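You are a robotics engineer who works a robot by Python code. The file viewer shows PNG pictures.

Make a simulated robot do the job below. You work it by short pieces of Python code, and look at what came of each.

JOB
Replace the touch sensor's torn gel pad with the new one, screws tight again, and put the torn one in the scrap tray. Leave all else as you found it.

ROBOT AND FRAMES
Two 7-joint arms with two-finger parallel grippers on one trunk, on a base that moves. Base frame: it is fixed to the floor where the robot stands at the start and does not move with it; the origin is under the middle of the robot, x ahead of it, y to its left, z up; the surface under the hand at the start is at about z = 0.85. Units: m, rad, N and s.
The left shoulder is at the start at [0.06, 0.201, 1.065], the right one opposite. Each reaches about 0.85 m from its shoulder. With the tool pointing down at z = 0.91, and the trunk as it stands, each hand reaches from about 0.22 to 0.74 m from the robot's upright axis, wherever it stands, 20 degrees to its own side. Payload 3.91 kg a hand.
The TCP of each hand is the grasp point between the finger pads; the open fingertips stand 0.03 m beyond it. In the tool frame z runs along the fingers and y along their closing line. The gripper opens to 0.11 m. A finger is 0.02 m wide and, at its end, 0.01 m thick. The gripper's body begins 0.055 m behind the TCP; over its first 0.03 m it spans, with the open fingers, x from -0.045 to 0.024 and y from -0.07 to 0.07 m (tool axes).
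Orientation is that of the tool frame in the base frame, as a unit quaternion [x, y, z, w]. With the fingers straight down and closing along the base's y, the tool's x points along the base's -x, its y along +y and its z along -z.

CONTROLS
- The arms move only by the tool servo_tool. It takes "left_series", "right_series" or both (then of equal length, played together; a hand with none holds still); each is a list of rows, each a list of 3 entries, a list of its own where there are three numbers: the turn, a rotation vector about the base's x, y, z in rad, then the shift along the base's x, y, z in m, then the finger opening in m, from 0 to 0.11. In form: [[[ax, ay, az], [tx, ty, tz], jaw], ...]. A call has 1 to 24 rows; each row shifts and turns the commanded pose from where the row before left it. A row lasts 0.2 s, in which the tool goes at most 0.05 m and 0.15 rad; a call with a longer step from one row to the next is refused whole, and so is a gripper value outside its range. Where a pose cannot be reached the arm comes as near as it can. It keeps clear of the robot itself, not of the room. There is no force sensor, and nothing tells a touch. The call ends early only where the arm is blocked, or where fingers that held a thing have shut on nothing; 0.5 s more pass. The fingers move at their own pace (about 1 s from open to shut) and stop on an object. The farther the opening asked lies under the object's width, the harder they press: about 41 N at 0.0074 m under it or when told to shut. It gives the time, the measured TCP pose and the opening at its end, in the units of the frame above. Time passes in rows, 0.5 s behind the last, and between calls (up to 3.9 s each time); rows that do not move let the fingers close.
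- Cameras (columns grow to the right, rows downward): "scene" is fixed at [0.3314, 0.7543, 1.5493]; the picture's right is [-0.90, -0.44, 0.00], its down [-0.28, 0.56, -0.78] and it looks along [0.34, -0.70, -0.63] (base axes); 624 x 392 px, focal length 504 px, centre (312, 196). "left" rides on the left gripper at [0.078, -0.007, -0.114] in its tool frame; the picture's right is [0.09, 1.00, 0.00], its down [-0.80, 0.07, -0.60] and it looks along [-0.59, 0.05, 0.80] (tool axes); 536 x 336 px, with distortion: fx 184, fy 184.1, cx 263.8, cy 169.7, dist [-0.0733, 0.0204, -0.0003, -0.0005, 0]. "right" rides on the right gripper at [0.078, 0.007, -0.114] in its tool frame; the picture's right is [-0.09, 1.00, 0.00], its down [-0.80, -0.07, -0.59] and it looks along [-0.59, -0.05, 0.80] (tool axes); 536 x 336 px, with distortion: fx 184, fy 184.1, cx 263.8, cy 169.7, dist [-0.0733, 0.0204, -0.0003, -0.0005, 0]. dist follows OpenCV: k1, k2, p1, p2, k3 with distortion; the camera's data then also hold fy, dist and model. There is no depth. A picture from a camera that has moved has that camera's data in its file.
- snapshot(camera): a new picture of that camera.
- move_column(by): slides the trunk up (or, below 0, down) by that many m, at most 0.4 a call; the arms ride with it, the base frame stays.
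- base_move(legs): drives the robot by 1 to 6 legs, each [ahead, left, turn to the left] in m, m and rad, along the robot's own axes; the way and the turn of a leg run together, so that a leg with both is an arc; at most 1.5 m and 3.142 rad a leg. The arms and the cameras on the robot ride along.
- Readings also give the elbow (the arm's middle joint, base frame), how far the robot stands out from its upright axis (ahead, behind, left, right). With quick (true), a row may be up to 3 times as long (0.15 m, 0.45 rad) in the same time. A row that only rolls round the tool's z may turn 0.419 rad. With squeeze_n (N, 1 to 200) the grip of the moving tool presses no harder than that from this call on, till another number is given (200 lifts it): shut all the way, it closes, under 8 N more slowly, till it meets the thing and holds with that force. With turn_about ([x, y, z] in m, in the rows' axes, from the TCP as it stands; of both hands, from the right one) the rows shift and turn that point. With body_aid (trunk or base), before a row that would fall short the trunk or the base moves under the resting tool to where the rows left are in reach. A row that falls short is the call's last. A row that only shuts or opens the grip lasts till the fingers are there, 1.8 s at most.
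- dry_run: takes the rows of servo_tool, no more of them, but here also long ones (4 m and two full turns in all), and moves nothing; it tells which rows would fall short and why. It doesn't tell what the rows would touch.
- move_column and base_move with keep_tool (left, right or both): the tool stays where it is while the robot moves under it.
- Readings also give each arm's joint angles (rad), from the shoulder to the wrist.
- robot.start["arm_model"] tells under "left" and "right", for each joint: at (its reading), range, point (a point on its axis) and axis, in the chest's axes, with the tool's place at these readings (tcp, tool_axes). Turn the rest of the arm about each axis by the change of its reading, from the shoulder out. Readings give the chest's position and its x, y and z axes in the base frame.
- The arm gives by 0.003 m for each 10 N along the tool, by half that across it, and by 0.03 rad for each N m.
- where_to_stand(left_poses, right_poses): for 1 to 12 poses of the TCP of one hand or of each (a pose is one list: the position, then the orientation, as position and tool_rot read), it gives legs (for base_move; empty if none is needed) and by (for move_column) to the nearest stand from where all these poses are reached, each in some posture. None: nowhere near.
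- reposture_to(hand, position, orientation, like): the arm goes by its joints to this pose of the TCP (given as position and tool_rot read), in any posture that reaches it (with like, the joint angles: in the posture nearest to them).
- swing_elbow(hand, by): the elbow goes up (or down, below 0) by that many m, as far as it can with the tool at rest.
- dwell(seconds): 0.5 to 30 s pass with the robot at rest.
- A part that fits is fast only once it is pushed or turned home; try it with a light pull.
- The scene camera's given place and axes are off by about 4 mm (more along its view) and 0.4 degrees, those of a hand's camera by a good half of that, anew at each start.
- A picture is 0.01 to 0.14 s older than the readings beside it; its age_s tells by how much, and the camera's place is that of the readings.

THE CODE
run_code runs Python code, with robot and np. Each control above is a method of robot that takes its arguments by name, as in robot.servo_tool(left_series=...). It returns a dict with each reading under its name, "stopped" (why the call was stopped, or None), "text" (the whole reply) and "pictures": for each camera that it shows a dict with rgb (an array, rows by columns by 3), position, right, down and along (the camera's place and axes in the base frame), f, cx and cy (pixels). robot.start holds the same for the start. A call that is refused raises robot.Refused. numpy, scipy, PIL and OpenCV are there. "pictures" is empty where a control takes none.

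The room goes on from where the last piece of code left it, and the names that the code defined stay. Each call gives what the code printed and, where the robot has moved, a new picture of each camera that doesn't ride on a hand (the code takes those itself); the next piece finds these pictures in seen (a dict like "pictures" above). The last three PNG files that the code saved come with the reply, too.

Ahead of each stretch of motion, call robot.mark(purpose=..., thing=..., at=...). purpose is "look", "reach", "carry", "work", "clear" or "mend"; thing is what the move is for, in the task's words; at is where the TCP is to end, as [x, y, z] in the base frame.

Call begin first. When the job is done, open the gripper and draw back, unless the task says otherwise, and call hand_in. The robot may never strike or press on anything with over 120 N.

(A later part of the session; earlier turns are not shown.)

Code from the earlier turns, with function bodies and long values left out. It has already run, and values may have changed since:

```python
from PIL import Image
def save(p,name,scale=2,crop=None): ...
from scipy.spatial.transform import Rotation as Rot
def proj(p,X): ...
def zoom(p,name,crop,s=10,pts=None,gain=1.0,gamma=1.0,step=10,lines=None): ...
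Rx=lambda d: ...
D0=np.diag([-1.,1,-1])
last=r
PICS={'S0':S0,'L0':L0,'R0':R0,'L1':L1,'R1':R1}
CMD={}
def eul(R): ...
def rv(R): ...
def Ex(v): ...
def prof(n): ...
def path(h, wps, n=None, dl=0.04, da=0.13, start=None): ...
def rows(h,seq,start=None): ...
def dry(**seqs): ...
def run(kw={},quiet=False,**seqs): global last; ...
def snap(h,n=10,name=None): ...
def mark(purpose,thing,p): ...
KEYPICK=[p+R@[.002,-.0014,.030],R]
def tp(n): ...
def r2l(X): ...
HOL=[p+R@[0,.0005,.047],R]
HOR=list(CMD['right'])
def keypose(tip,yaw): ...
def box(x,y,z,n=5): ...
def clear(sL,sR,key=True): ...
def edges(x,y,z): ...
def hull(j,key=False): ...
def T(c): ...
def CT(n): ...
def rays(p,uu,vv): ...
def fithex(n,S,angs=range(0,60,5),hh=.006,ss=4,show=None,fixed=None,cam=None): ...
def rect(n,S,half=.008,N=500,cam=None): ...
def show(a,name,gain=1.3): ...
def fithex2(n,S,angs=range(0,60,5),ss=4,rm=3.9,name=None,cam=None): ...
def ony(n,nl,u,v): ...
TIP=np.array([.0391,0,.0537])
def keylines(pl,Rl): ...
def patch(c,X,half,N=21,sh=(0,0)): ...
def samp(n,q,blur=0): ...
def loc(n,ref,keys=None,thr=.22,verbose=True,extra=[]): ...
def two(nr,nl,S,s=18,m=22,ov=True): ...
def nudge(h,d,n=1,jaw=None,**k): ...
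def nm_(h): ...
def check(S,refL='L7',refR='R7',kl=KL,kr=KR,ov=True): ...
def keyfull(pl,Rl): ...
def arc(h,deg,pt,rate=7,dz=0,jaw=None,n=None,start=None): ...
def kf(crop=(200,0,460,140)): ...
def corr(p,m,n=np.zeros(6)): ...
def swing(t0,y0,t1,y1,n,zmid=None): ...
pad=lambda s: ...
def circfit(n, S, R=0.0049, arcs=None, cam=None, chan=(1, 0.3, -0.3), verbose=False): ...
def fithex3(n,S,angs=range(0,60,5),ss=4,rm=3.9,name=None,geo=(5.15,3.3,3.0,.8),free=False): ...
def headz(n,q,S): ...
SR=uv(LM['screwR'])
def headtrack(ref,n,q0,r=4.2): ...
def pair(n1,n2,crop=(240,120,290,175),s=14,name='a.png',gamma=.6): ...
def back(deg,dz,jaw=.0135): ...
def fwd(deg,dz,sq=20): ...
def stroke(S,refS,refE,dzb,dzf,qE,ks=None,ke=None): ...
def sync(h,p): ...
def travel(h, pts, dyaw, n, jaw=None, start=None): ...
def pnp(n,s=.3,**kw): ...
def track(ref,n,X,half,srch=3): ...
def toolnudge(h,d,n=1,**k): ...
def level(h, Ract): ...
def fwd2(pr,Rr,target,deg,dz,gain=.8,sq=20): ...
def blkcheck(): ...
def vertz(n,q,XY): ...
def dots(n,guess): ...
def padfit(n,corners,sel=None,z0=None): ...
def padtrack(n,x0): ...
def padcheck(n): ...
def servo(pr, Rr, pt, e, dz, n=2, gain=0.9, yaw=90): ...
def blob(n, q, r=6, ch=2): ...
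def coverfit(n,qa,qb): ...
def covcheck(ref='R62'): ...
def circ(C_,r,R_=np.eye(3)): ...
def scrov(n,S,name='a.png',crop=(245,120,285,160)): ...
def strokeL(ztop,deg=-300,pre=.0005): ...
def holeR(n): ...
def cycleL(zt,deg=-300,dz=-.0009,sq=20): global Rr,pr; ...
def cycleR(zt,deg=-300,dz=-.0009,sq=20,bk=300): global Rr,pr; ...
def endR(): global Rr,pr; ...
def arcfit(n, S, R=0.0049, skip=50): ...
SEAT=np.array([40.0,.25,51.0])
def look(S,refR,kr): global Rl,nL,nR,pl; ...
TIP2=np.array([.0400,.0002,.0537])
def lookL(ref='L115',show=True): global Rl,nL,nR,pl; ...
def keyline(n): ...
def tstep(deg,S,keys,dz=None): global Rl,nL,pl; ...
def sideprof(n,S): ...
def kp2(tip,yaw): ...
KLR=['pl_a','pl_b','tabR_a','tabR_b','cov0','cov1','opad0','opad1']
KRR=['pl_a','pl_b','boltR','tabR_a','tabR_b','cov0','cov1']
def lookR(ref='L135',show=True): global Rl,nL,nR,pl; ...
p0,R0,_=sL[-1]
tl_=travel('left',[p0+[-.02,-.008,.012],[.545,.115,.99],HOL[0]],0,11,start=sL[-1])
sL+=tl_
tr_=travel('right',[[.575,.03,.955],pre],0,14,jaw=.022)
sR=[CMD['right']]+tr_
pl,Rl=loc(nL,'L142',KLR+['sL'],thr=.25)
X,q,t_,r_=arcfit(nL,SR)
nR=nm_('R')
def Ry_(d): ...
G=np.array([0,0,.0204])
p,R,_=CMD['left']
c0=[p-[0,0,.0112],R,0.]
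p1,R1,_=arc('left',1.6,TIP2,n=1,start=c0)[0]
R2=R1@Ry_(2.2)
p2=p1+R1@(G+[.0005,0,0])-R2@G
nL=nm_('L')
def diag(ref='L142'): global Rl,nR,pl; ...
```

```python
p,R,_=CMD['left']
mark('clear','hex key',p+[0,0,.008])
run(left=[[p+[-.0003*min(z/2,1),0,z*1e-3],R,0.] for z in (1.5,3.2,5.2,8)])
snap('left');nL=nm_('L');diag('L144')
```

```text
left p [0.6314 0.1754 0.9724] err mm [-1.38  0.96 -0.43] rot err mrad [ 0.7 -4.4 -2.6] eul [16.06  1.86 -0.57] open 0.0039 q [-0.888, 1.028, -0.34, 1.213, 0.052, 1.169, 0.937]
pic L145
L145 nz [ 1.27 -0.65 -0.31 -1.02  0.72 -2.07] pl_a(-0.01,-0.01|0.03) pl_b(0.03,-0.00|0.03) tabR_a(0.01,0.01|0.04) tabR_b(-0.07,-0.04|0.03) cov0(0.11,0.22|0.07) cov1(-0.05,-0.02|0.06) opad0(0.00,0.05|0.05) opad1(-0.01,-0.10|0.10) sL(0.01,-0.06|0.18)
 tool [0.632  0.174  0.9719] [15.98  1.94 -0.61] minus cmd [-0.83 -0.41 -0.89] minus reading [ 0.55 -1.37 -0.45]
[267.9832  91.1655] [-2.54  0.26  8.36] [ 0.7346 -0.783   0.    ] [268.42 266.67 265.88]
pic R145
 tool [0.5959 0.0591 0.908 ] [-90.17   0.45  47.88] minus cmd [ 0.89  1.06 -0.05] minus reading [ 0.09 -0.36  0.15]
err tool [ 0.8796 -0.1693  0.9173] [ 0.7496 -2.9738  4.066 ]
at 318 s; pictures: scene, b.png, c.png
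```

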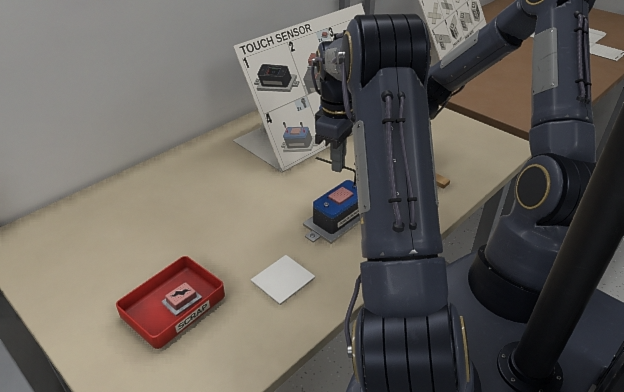

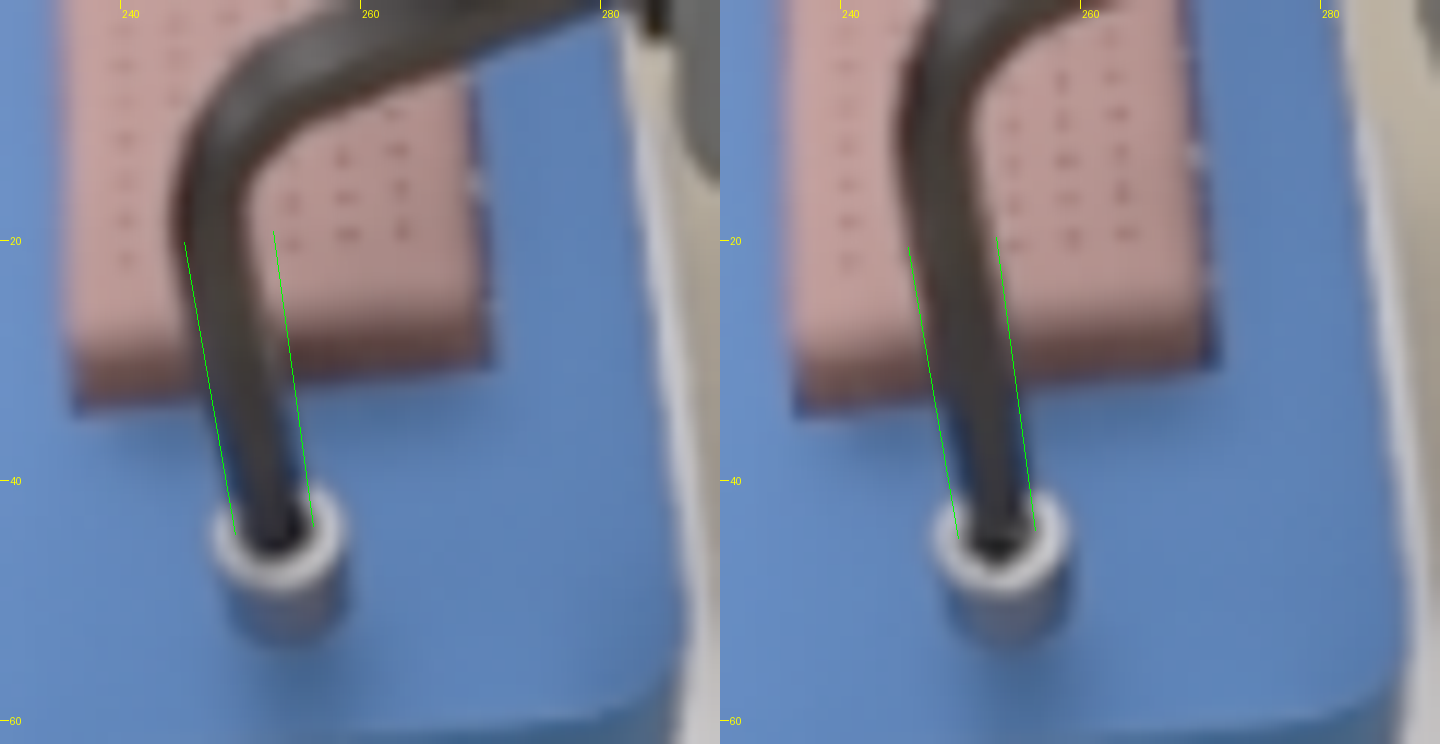

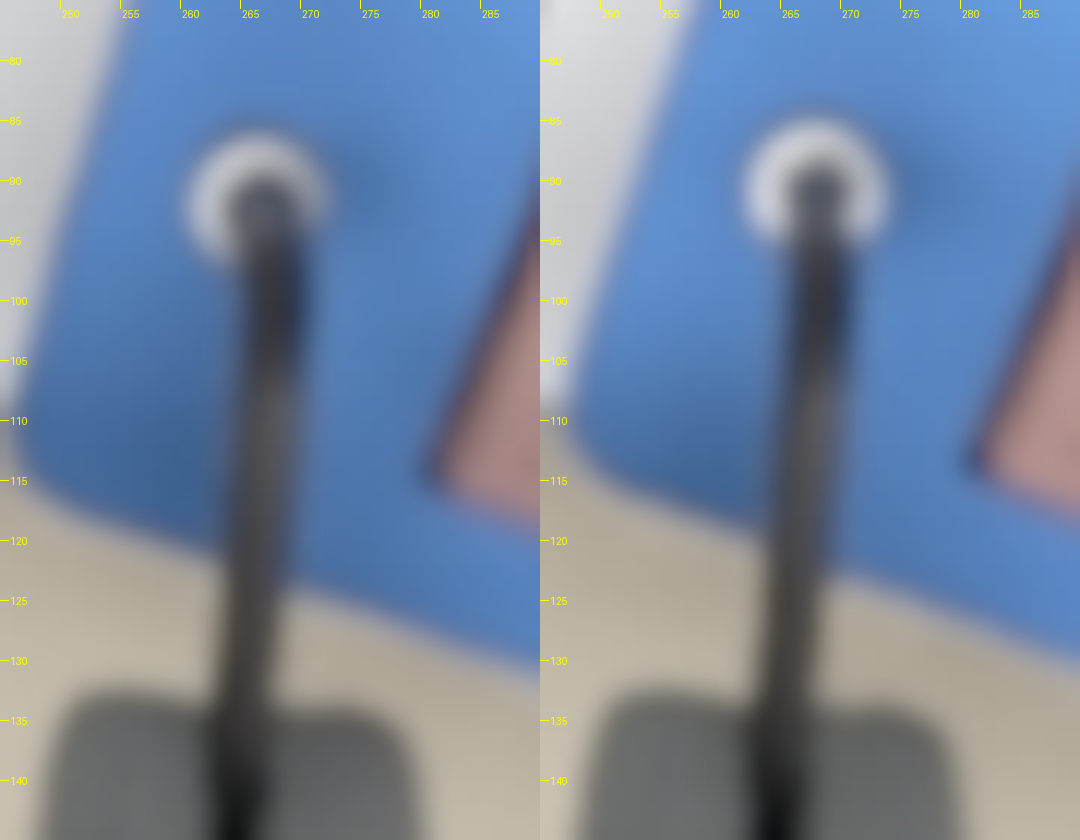

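```python
p0,R0,_=CMD['left'];RH=HOL[1]@Ry_(2.7);pH=HOL[0]+HOL[1]@G-RH@G
sync('left',pl-np.array([.0007,-.0008,0]));p0=CMD['left'][0]
tl_=travel('left',[p0+[-.002,-.001,.010],p0+[-.025,-.012,.022],[.545,.115,.992],pH],0,14)
for q,f in zip(tl_,prof(14)): q[1]=Ex(f**1.3*rv(RH@R0.T))@R0
sync('right',tp(nR)[0]);pR0,RR0,_=CMD['right'];pre=np.array([.5335,.0155,1.0038])
tr_=travel('right',[[.575,.03,.955],pre],0,14,jaw=.022)
for q,f in zip(tr_,prof(14)): q[1]=Ex(f*rv(HOR[1]@RR0.T))@RR0
clear(tl_,tr_);print(np.round([q[0]+q[1]@np.array([.0377,0,.0563])-SR for q in tl_],4))
mark('carry','hex key',pH)
run(left=tl_,right=tr_)
snap('right');snap('left');nL,nR=nm_('L'),nm_('R')
def keyT(n):
    p,R=tp(n);R2=R@Ry_(-2.7);return p+R@G-R2@G,R2
zoom(PICS[nR],'a.png',(160,20,400,200),5,gamma=.6,lines=[proj(CT(nR),l) for l in keyfull(*keyT(nL))],step=20)
save(PICS[nL],'b.png',2)
```

```text
hands/left-sensor/right-sensor/right-table mm
 [[ 63  71  81  77  70  61  50  37  27  19  17  16  16  17]
 [  8  13  20  26  29  36  44  45  52  61  72  71  63  60]
 [ 63  65  69  73  78  84  89  95 102 108 115 121 126 129]
 [ 31  35  41  47  53  59  65  72  79  87  94 103 109 112]]
[[-0.0002 -0.0011  0.0061]
 [-0.0014 -0.0028  0.0118]
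 [-0.006  -0.0068  0.0186]
 [-0.0163 -0.0137  0.0247]
 [-0.0277 -0.0221  0.0271]
 [-0.0405 -0.0331  0.0279]
 [-0.055  -0.0464  0.0287]
 [-0.0696 -0.0608  0.0295]
 [-0.0829 -0.075   0.0305]
 [-0.0943 -0.0882  0.0308]
 [-0.1048 -0.1012  0.029 ]
 [-0.1146 -0.1142  0.0257]
 [-0.1214 -0.1239  0.0227]
 [-0.1244 -0.1284  0.0213]]
left p [0.5075 0.0759 0.9744] err mm [-1.49  1.45  0.63] rot err mrad [-0.5 -2.3  1.9] eul [ -0.02   2.53 -45.03] open 0.0039 q [-0.548, 0.869, 0.321, 1.784, 0.408, 0.271, 0.335]
right p [0.533  0.0144 1.0035] err mm [-0.47 -1.08 -0.3 ] rot err mrad [-4.5  2.8 -4. ] eul [-0.27 -0.05 44.74] open 0.0217 q [0.948, 0.3, 0.469, 1.852, 0.258, 1.236, -0.593]
pic R146
pic L146
at 321 s; pictures: scene, a.png, b.png
```

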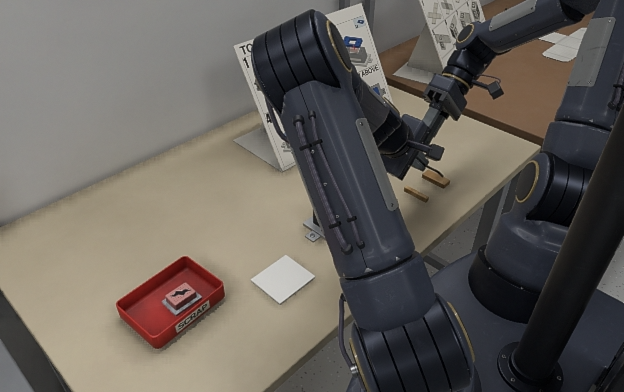

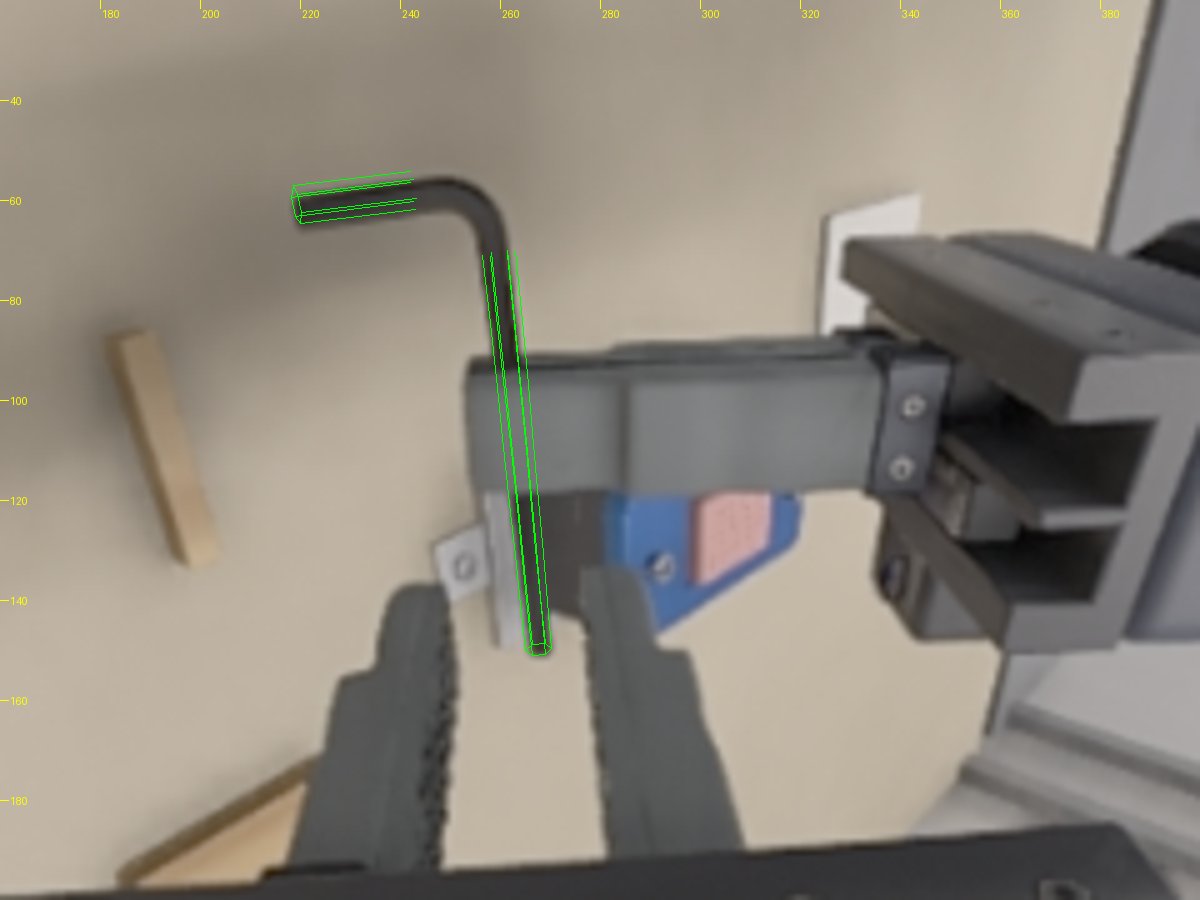

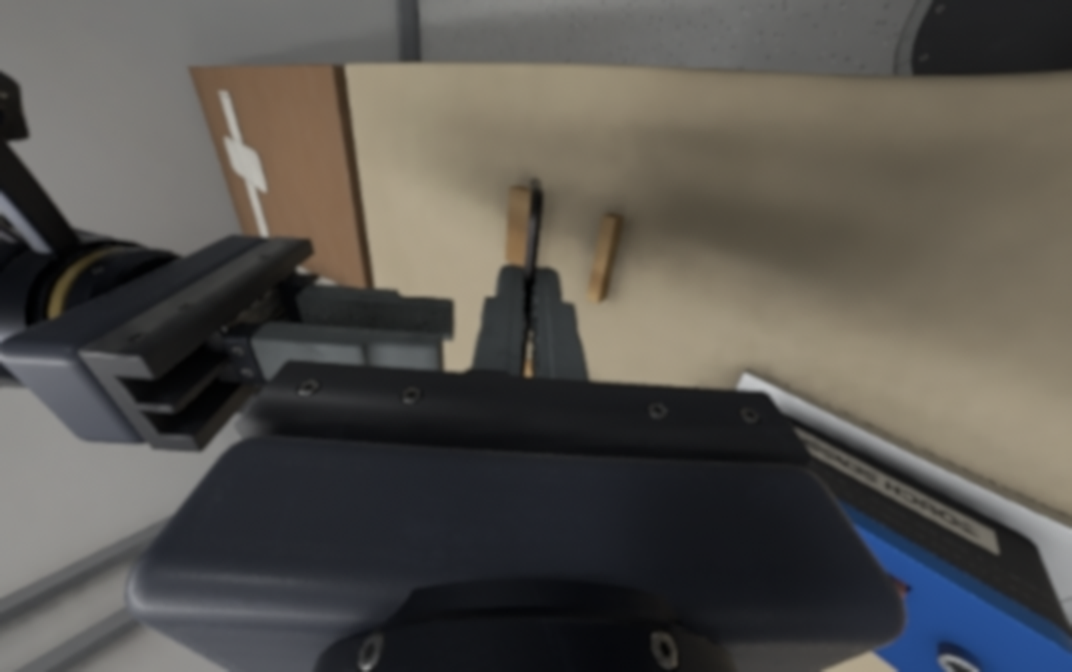

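```python
pr,Rr=tp(nR);pk,Rk=keyT(nL);pl,Rl=tp(nL)
for nm,P in [('bend',[.0391,0,.0204]),('grip',[0,0,.0204]),('end',[-.0519,0,.0204]),('tip',TIP)]: print(nm,np.round(Rr.T@(pk+Rk@np.array(P)-pr)*1e3,1))
for P in [[-.01,0,.03],[-.01,0,0]]: print('left finger edge',np.round(Rr.T@(pl+Rl@np.array(P)-pr)*1e3,1))
p5,R5=tp('R5');q5,Q5=tp('L5')
for nm,P in [('bend',[.0391,0,.0204]),('grip',[0,0,.0204]),('end',[-.0519,0,.0204]),('tip',TIP)]: print('orig',nm,np.round(R5.T@(q5+Q5@np.array(P)-p5)*1e3,1))
fg=[np.array([[x,y,z] for x,y,z in[(-.01,y_,-.01),(-.01,y_,.03),(.01,y_,.03),(.01,y_,-.01)]])@Rr.T+pr for y_ in(-.011,.011,.021)]
zoom(PICS[nL],'b.png',(140,80,320,200),7,gamma=.6,lines=[proj(CT(nL),l) for l in fg],step=20)
zoom(PICS[nR],'a.png',(205,45,305,160),9,gamma=.6,pts=proj(CT(nR),np.array([[.0391,0,.0537],[.0391,0,.035],[.025,0,.0204],[.012,0,.0204],[-.02,0,.0204],[-.0519,0,.0204]])@Rk.T+pk))
```

```text
bend [66.5  1.5 62.4]
grip [27.4  1.9 62.5]
end [-24.5   2.3  62.7]
tip [ 66.2 -31.8  62.5]
left finger edge [17.8 -8.1 62.6]
left finger edge [16.6 21.9 62.4]
orig bend [64.4  1.  19.3]
orig grip [25.3  0.9 19.3]
orig end [-26.6   0.7  19.3]
orig tip [ 64.5 -32.3  19.3]
at 321 s; pictures: b.png, a.png
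```

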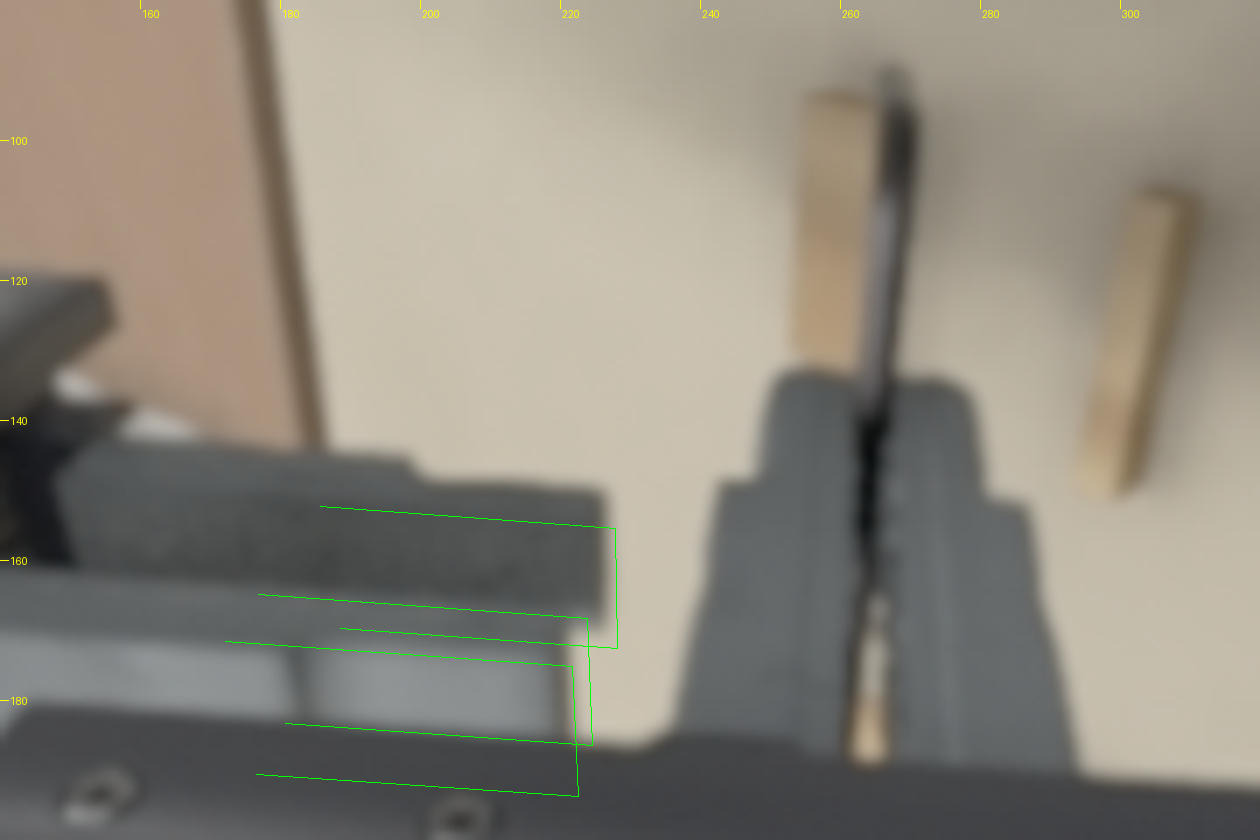

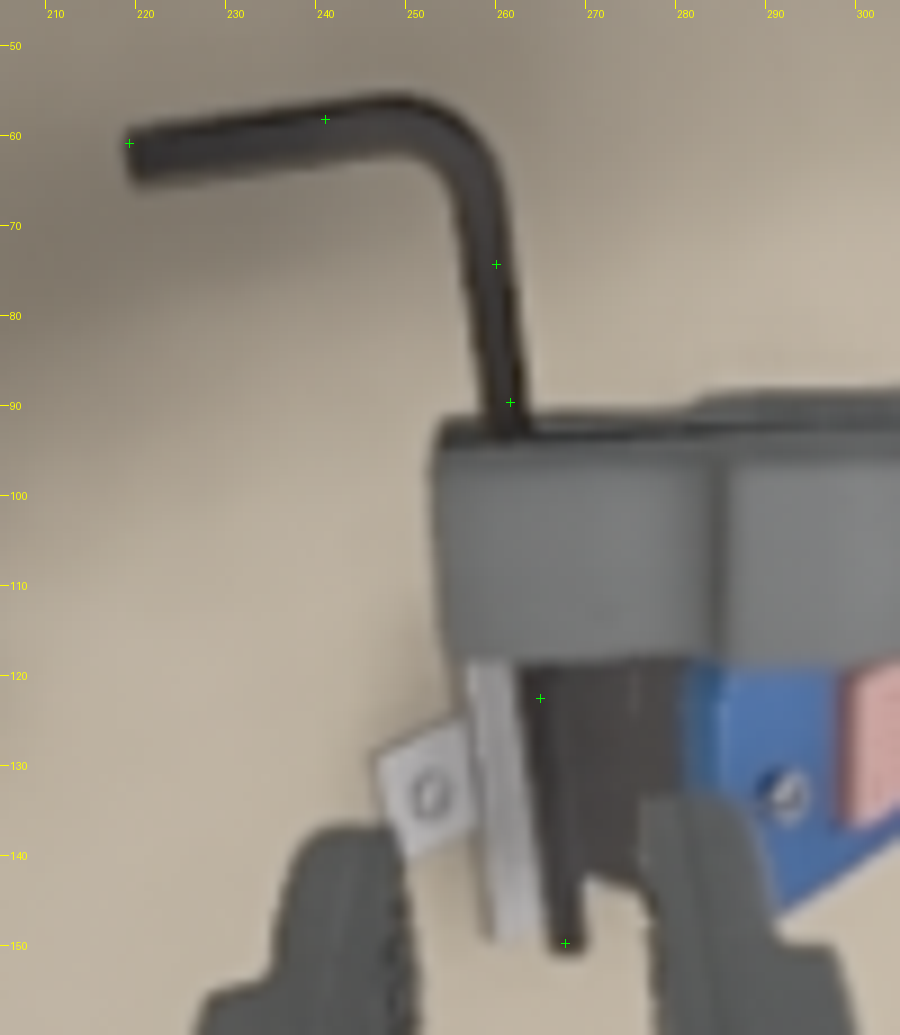

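```python
print([ (k,PICS[k]['open']) for k in ['R3','R4','R5','L5']])
p,R,_=CMD['right'];t=p+R@np.array([.0005,.0014,.042])
mark('reach','hex key',t)
s=path('right',[(t,None,.022)],n=4);s+=[[t,R,0.]]
run(right=s,kw=dict(squeeze_n=25))
snap('right');snap('left');nL,nR=nm_('L'),nm_('R')
pair('R5',nR,crop=(195,50,305,190),s=6)
pair('L5',nL,crop=(190,70,310,200),s=6,name='b.png')
print(last['left_opening'])
```

```text
[('R3', 0.0047), ('R4', 0.0044), ('R5', 0.0044), ('L5', 0.0039)]
right p [0.5326 0.0458 0.9752] err mm [-0.39 -0.36  0.11] rot err mrad [-6.  -4.3  2. ] eul [ 0.25 -0.09 44.65] open 0.0045 q [0.939, 0.354, 0.518, 1.944, 0.243, 1.084, -0.576]
pic R147
pic L147
0.0039
at 324 s; pictures: scene, a.png, b.png
```

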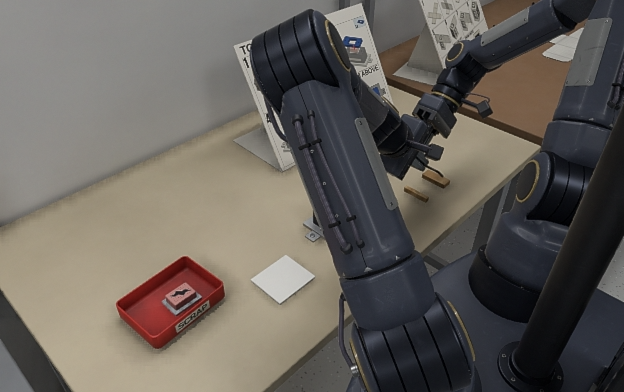

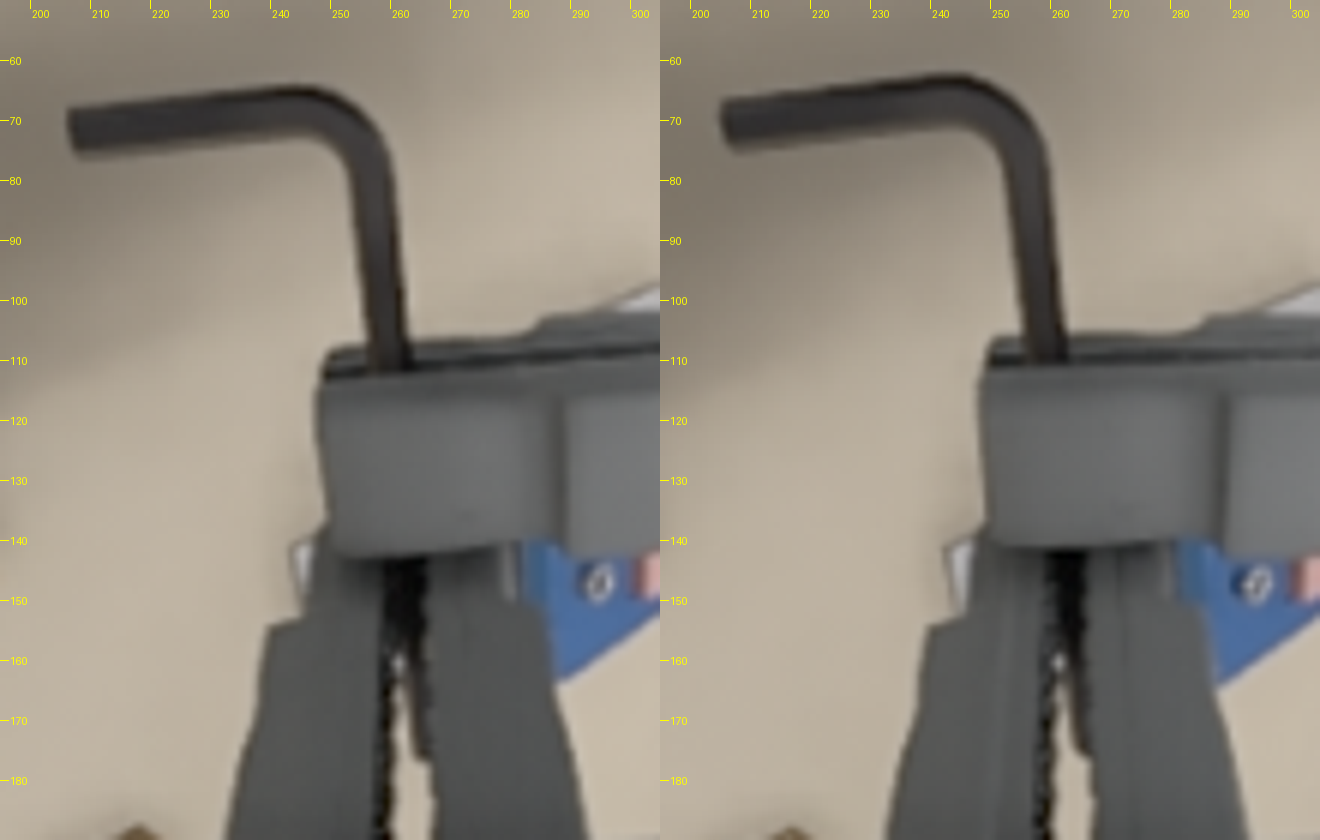

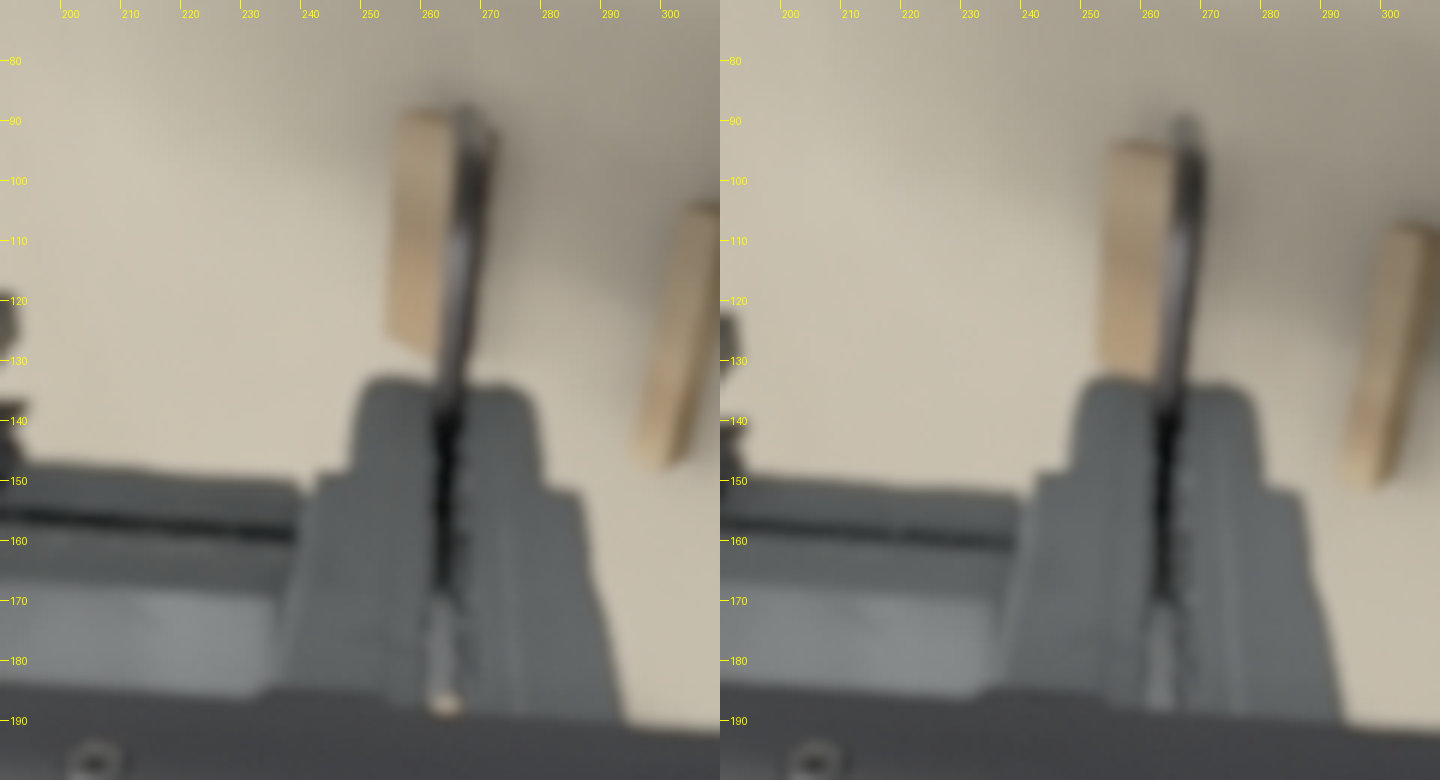

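```python
p,R,_=CMD['left'];b=p-R[:,2]*.047;endL=np.array([.46,.33,1.07]);RE=Rx(-15)@D0
s1=[[p,R,.022]]+path('left',[(p-R[:,2]*.028,None,.022)],n=2,start=[p,R,.022])
s2=travel('left',[p-R[:,2]*.075,[.485,.22,1.06],endL],0,11,jaw=.06,start=s1[-1])
for q,f in zip(s2,prof(11)): q[1]=Ex(f**1.5*rv(RE@R.T))@R
s2[0][2]=.022
sL=s1+s2
pR0,RR0,_=CMD['right'];hov=np.array([.5026,.0141,.900])
tr_=travel('right',[[.520,.028,.965],hov+[.001,.001,.022],hov],0,16)
pf=prof(16)
for q,f in zip(tr_,np.r_[prof(15),1]): q[1]=Ex(f*rv(KEYPICK[1]@RR0.T))@RR0
sR=[CMD['right']]*5+tr_
clear(sL,sR,key=False);print(max(np.linalg.norm(r[0]) for r in rows('right',sR)),max(np.linalg.norm(r[1]) for r in rows('left',sL)))
print(np.round([min((q[0]+q[1]@np.array(k))[2] for k in ([.0645,-.034,.021],[.0645,0,.021],[-.028,0,.021])) for q in tr_],3))
r=dry(left=sL+[sL[-1]]*(len(sR)-len(sL)),right=sR)
assert 'every row' in r['text']
mark('clear','hex key',sL[4][0])
run(left=sL[:5])
snap('right');nR=nm_('R');print(last['right_opening'])
assert .004<last['right_opening']<.0052
mark('carry','hex key',[.5026,.0141,.886])
run(left=sL[5:],right=tr_)
snap('right');nR2=nm_('R');snap('left');nL=nm_('L')
pair('R4',nR2,crop=(195,50,305,190),s=6)
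save(PICS[nR2],'b.png',2);save(PICS[nL],'c.png',2)
```

```text
hands/left-sensor/right-sensor/right-table mm
 [[  5   5   4   8  23  31  46  73 102 129 158 190 215 230 234 234 230 226 225 226 226]
 [ 60  68  77  81  66  71  83  99 112 122 134 152 163 165 165 165 165 165 165 165 165]
 [ 89  89  89  89  89  90  94  98 102 106 111 116 122 127 131 125 119 114 111 109 108]
 [ 91  91  91  91  91  90  89  86  82  79  74  68  60  53  45  39  34  29  24  21  19]]
0.13563848152580626 0.03248710391109808
[0.935 0.932 0.928 0.924 0.92  0.916 0.91  0.904 0.898 0.893 0.889 0.887 0.885 0.883 0.881 0.879]
every row is in reach
left p [0.5129 0.1107 1.0124] err mm [0.65 1.65 0.34] rot err mrad [-0.4 -0.9 -2.4] eul [ -0.16   2.65 -43.78] open 0.0594 q [-0.557, 0.716, 0.257, 1.826, 0.442, 0.401, 0.33]
pic R148
0.0045
left p [0.462  0.3313 1.0712] err mm [2.04 1.29 1.2 ] rot err mrad [ 2.4 -2.2  2.7] eul [  0.12  -0.16 -14.86] open 0.0594 q [-0.738, 0.127, -0.063, 2.075, -0.077, 0.991, 0.723]
right p [0.5028 0.0147 0.9016] err mm [0.17 0.58 1.6 ] rot err mrad [ 2.2 -3.9 -3.4] eul [94.6  -0.22  0.13] open 0.0045 q [0.714, 0.335, 0.529, 2.222, -0.82, 0.723, -1.216]
pic R149
pic L149
at 330 s; pictures: scene, a.png, b.png, c.png
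```

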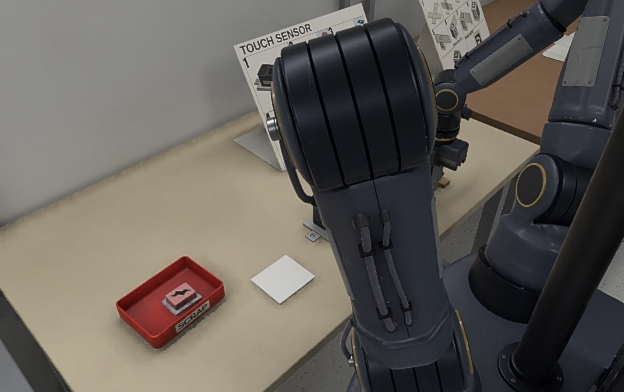

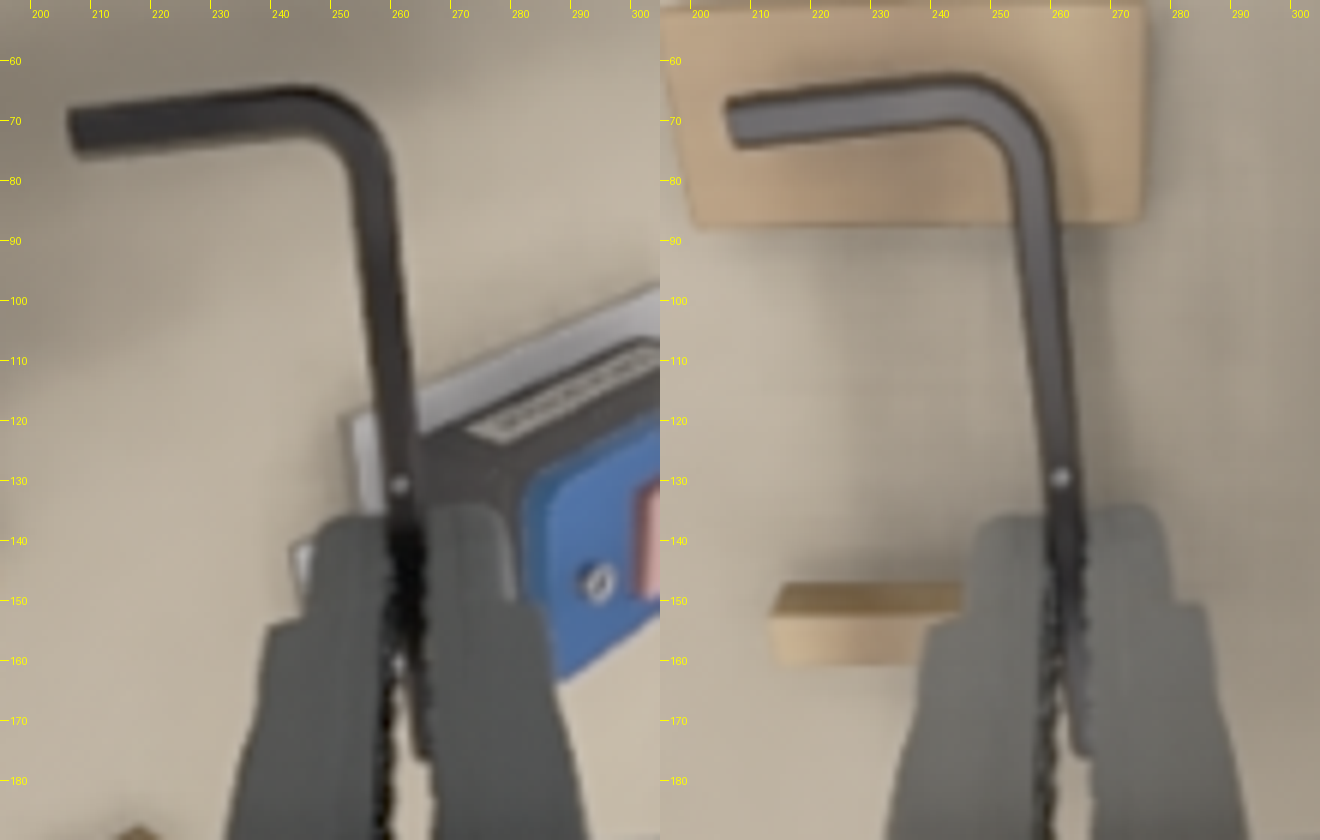

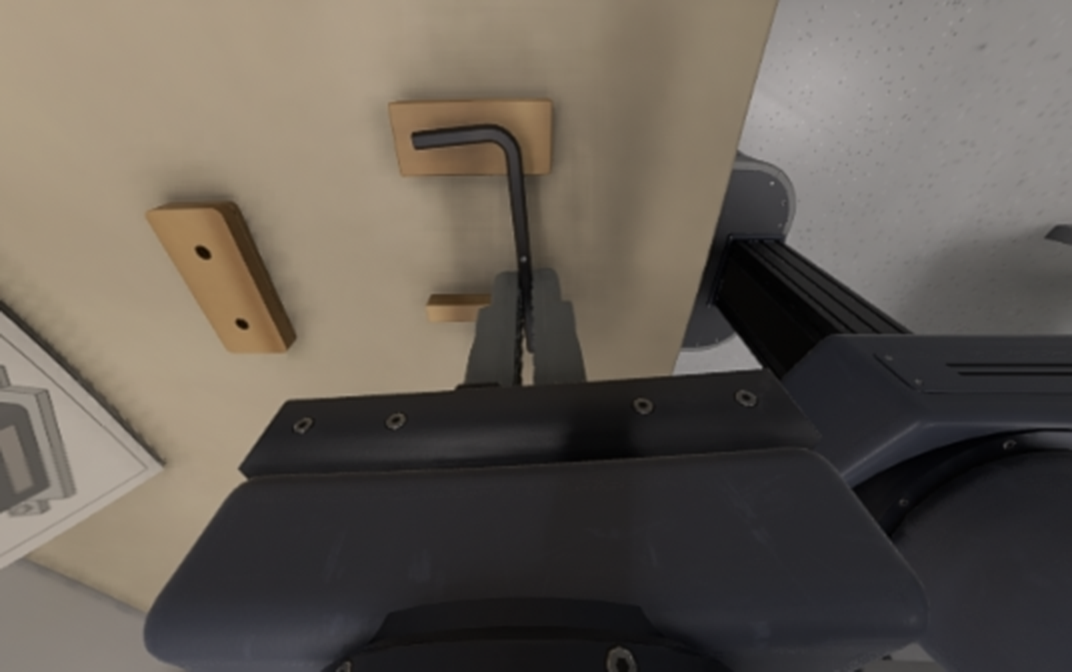

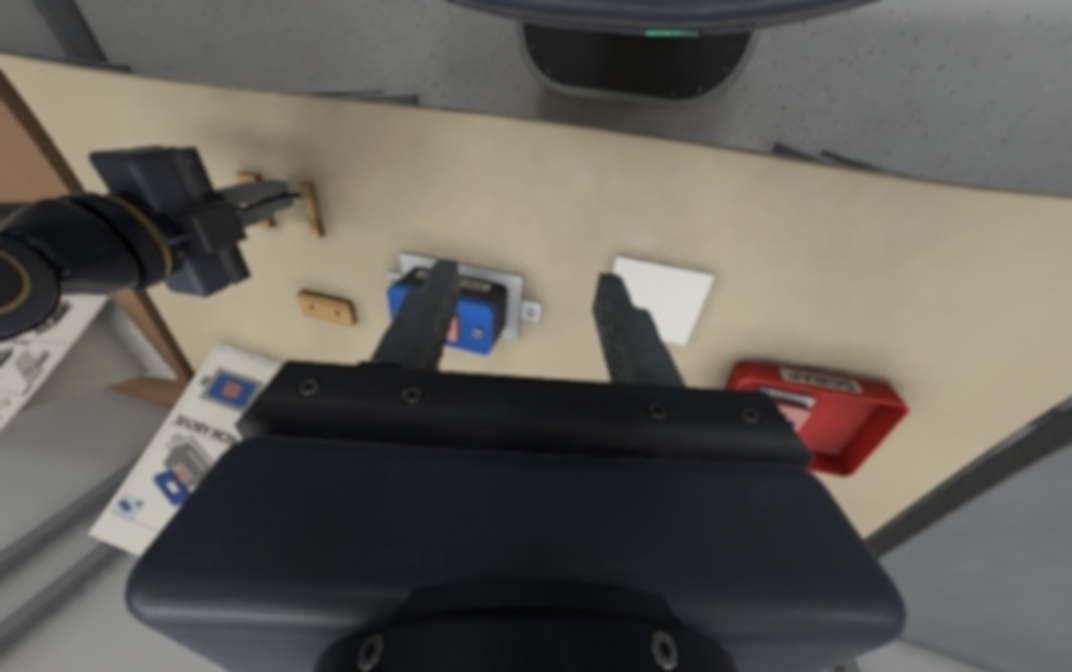

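```python
KK=['restA_c1','restA_c2','restA_c3','restA_c4','restB_a','restB_d','blk1','blk2','blk3','blk4']
print(tp('R3')[0],eul(tp('R3')[1]))
pr,Rr=loc(nR2,'R3',KK,thr=.25)
print((tp('R3')[0]-pr)*1e3)
pair('R3',nR2,crop=(175,40,305,190),s=5)
```

```text
[0.5032 0.0144 0.8865] [94.7073 -0.2673  0.0375]
R149 nz [ 0.37 -0.44 -0.26 -0.36 -0.5  -0.06] restA_c1(0.00,-0.04|0.11) restA_c2(0.03,0.01|0.14) restA_c4(0.03,0.07|0.17) restB_a(-0.03,-0.01|0.09) restB_d(-0.10,-0.49|0.23) blk1(0.06,-0.06|0.13) blk2(-0.04,0.06|0.09) blk3(-0.08,0.02|0.13) blk4(0.05,0.02|0.07)
 tool [0.503  0.0147 0.9011] [94.71 -0.25  0.28] minus cmd [0.36 0.56 1.08] minus reading [ 0.19 -0.02 -0.52]
[  0.2551  -0.2331 -14.57  ]
at 330 s; pictures: a.png
```

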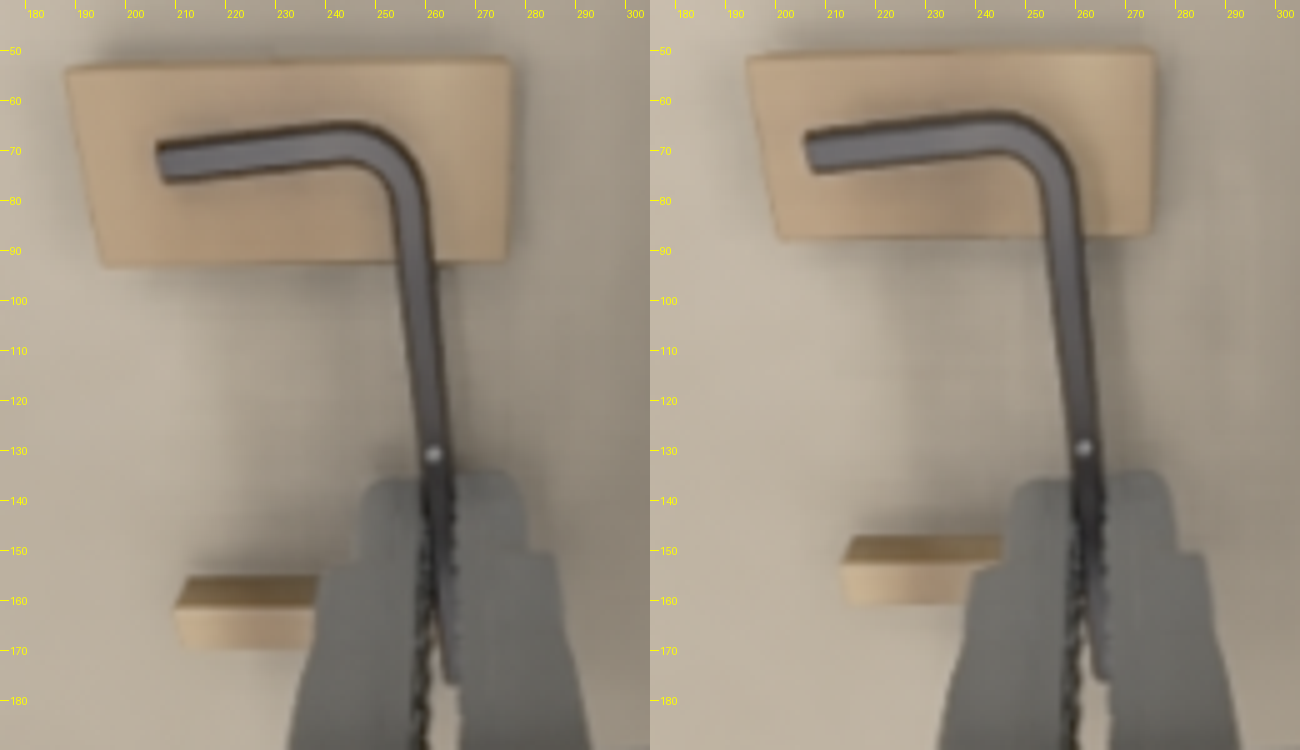

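```python
sync('right',pr);R=CMD['right'][1];t=pr+[.0002,-.0001,-.0148]
mark('carry','hex key',t)
run(right=path('right',[(t,None,0.)],n=3))
snap('right');nR=nm_('R');p_,R_=loc(nR,'R3',KK,thr=.25,verbose=False);e=(p_-tp('R3')[0])*1e3;print(e)
assert np.abs(e).max()<1.6
up=t+[-.01,-.01,.13]
mark('clear','hex key',up)
s=[[t,R,.022]];s+=travel('right',[t+[0,0,.03],up],0,6,jaw=.05,start=s[-1]);s[1][2]=.022
run(right=s)
snap('right');nR3=nm_('R');snap('left');nL=nm_('L')
save(PICS[nR3],'a.png',2);zoom(PICS[nL],'b.png',(90,60,470,260),3,gamma=.8,step=50)
pair('R3',nR,crop=(175,40,305,190),s=5,name='c.png')
```

```text
right p [0.503  0.0147 0.8874] err mm [-0.2   0.18  1.12] rot err mrad [ 2.2 -3.9 -5. ] eul [94.51 -0.22  0.13] open 0.0045 q [0.73, 0.386, 0.531, 2.227, -0.899, 0.7, -1.152]
pic R150
 tool [0.5031 0.0146 0.8863] [94.46 -0.25  0.25] minus cmd [-0.06  0.04  0.02] minus reading [ 0.14 -0.14 -1.1 ]
[-0.114   0.1766 -0.2063]
right p [0.4903 0.0053 1.0154] err mm [-2.89  0.7  -0.88] rot err mrad [ 0.  -7.2 -3.4] eul [94.6  -0.41 -0.  ] open 0.0494 q [0.815, -0.024, 0.654, 2.117, -0.393, 1.012, -1.609]
pic R151
pic L151
at 333 s; pictures: scene, a.png, b.png, c.png
```

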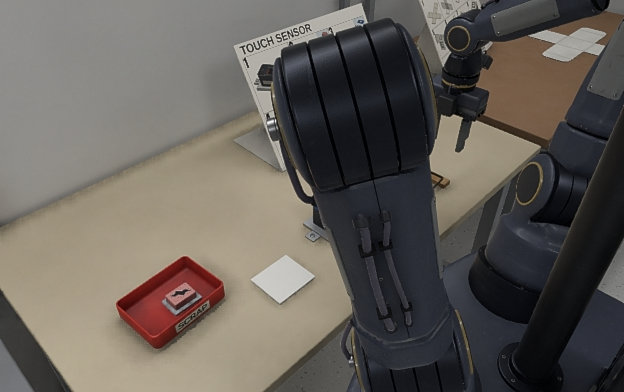

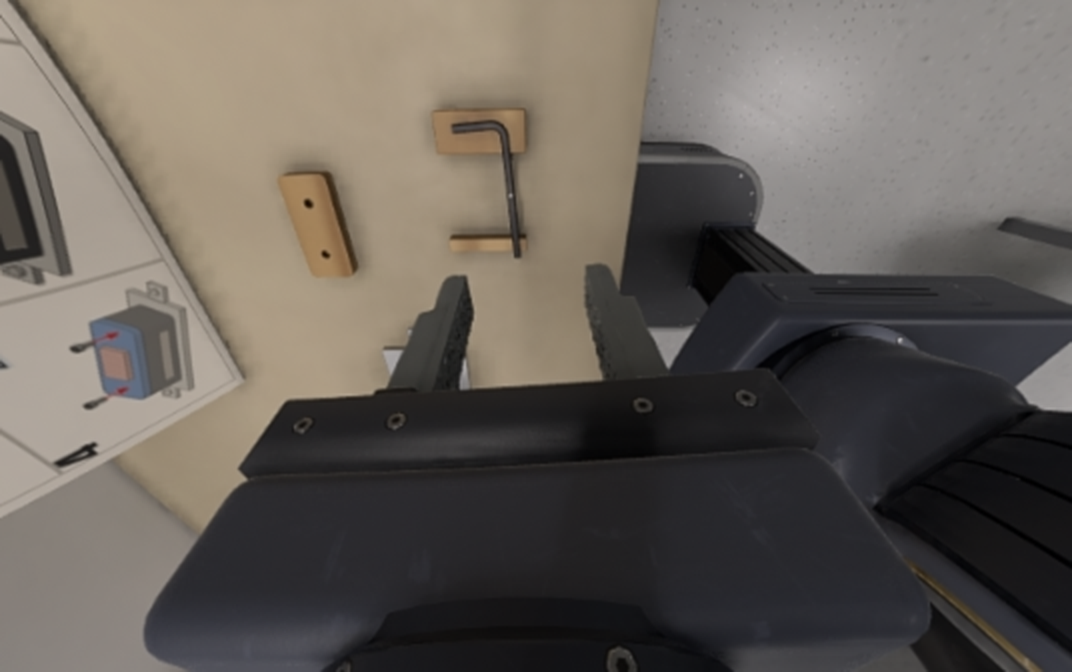

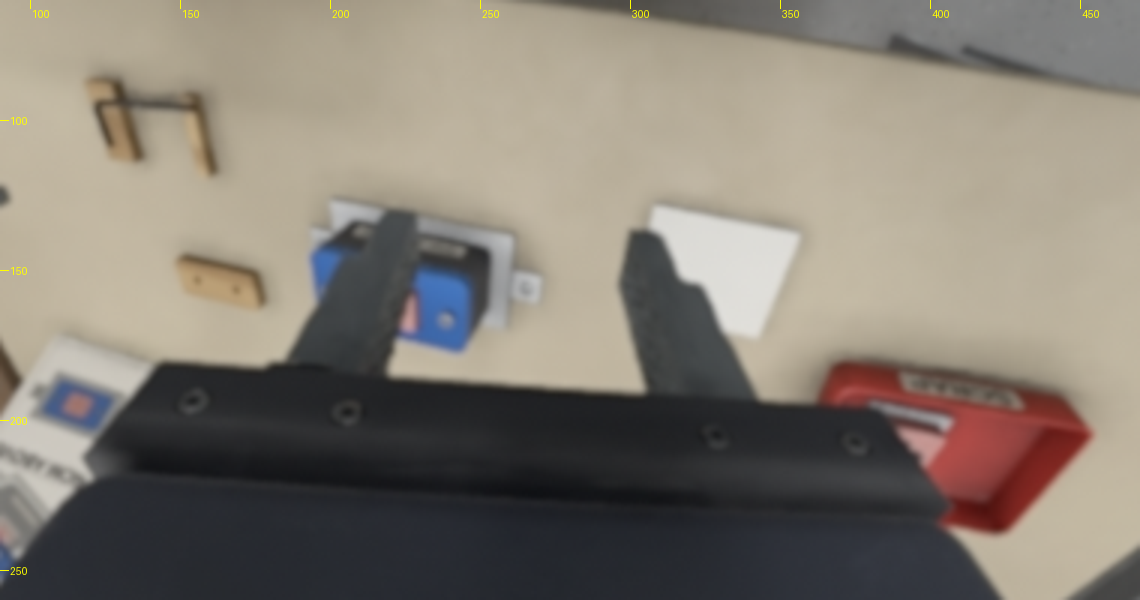

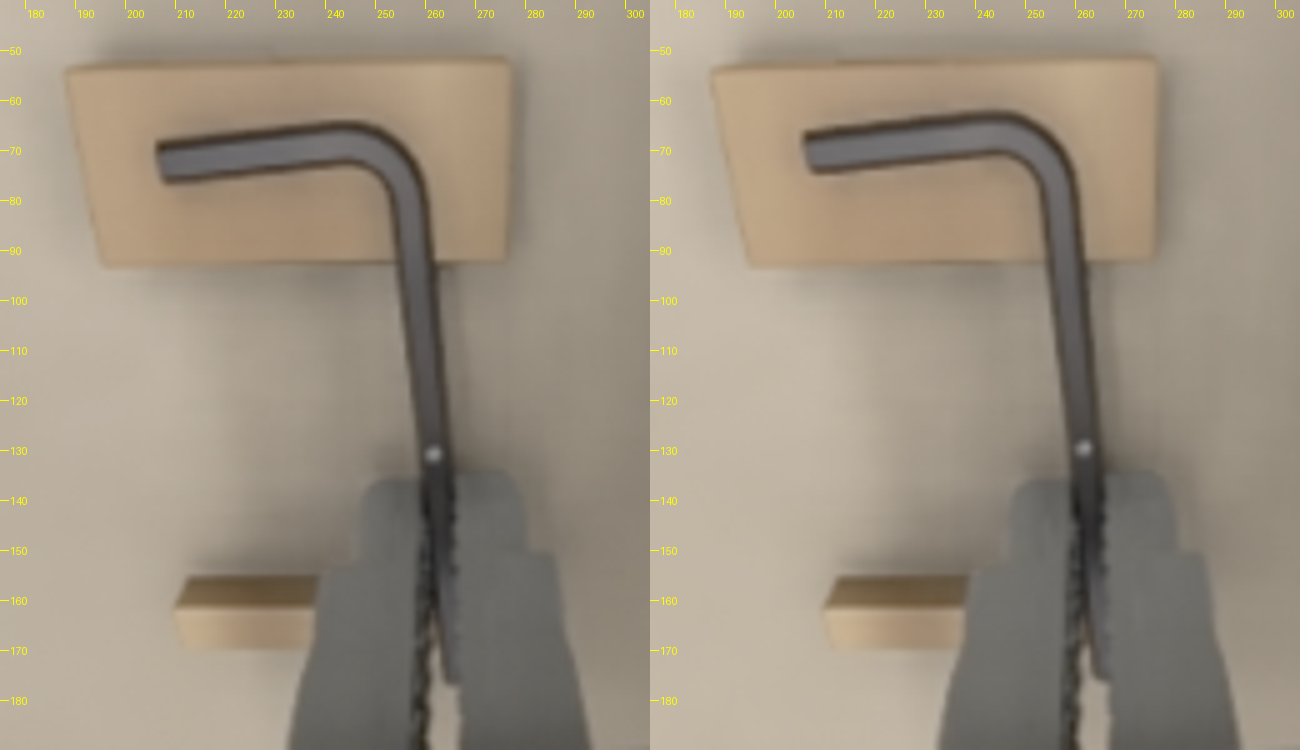

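```python
Sn=snap('scene',name='Send')
Image.fromarray(np.hstack([np.asarray(PICS['S0']['rgb']),np.asarray(Sn['rgb'])]).astype(np.uint8)).resize((1664,523),Image.LANCZOS).save('a.png')
pair('R14','R145',crop=(190,0,330,140),s=5,name='b.png',gamma=.7)
save(PICS['S0'],'c.png',5,crop=(230,0,420,175))
print(last['left_opening'],last['right_opening'])
```

```text
pic Send
0.0594 0.0494
at 333 s; pictures: a.png, b.png, c.png
```

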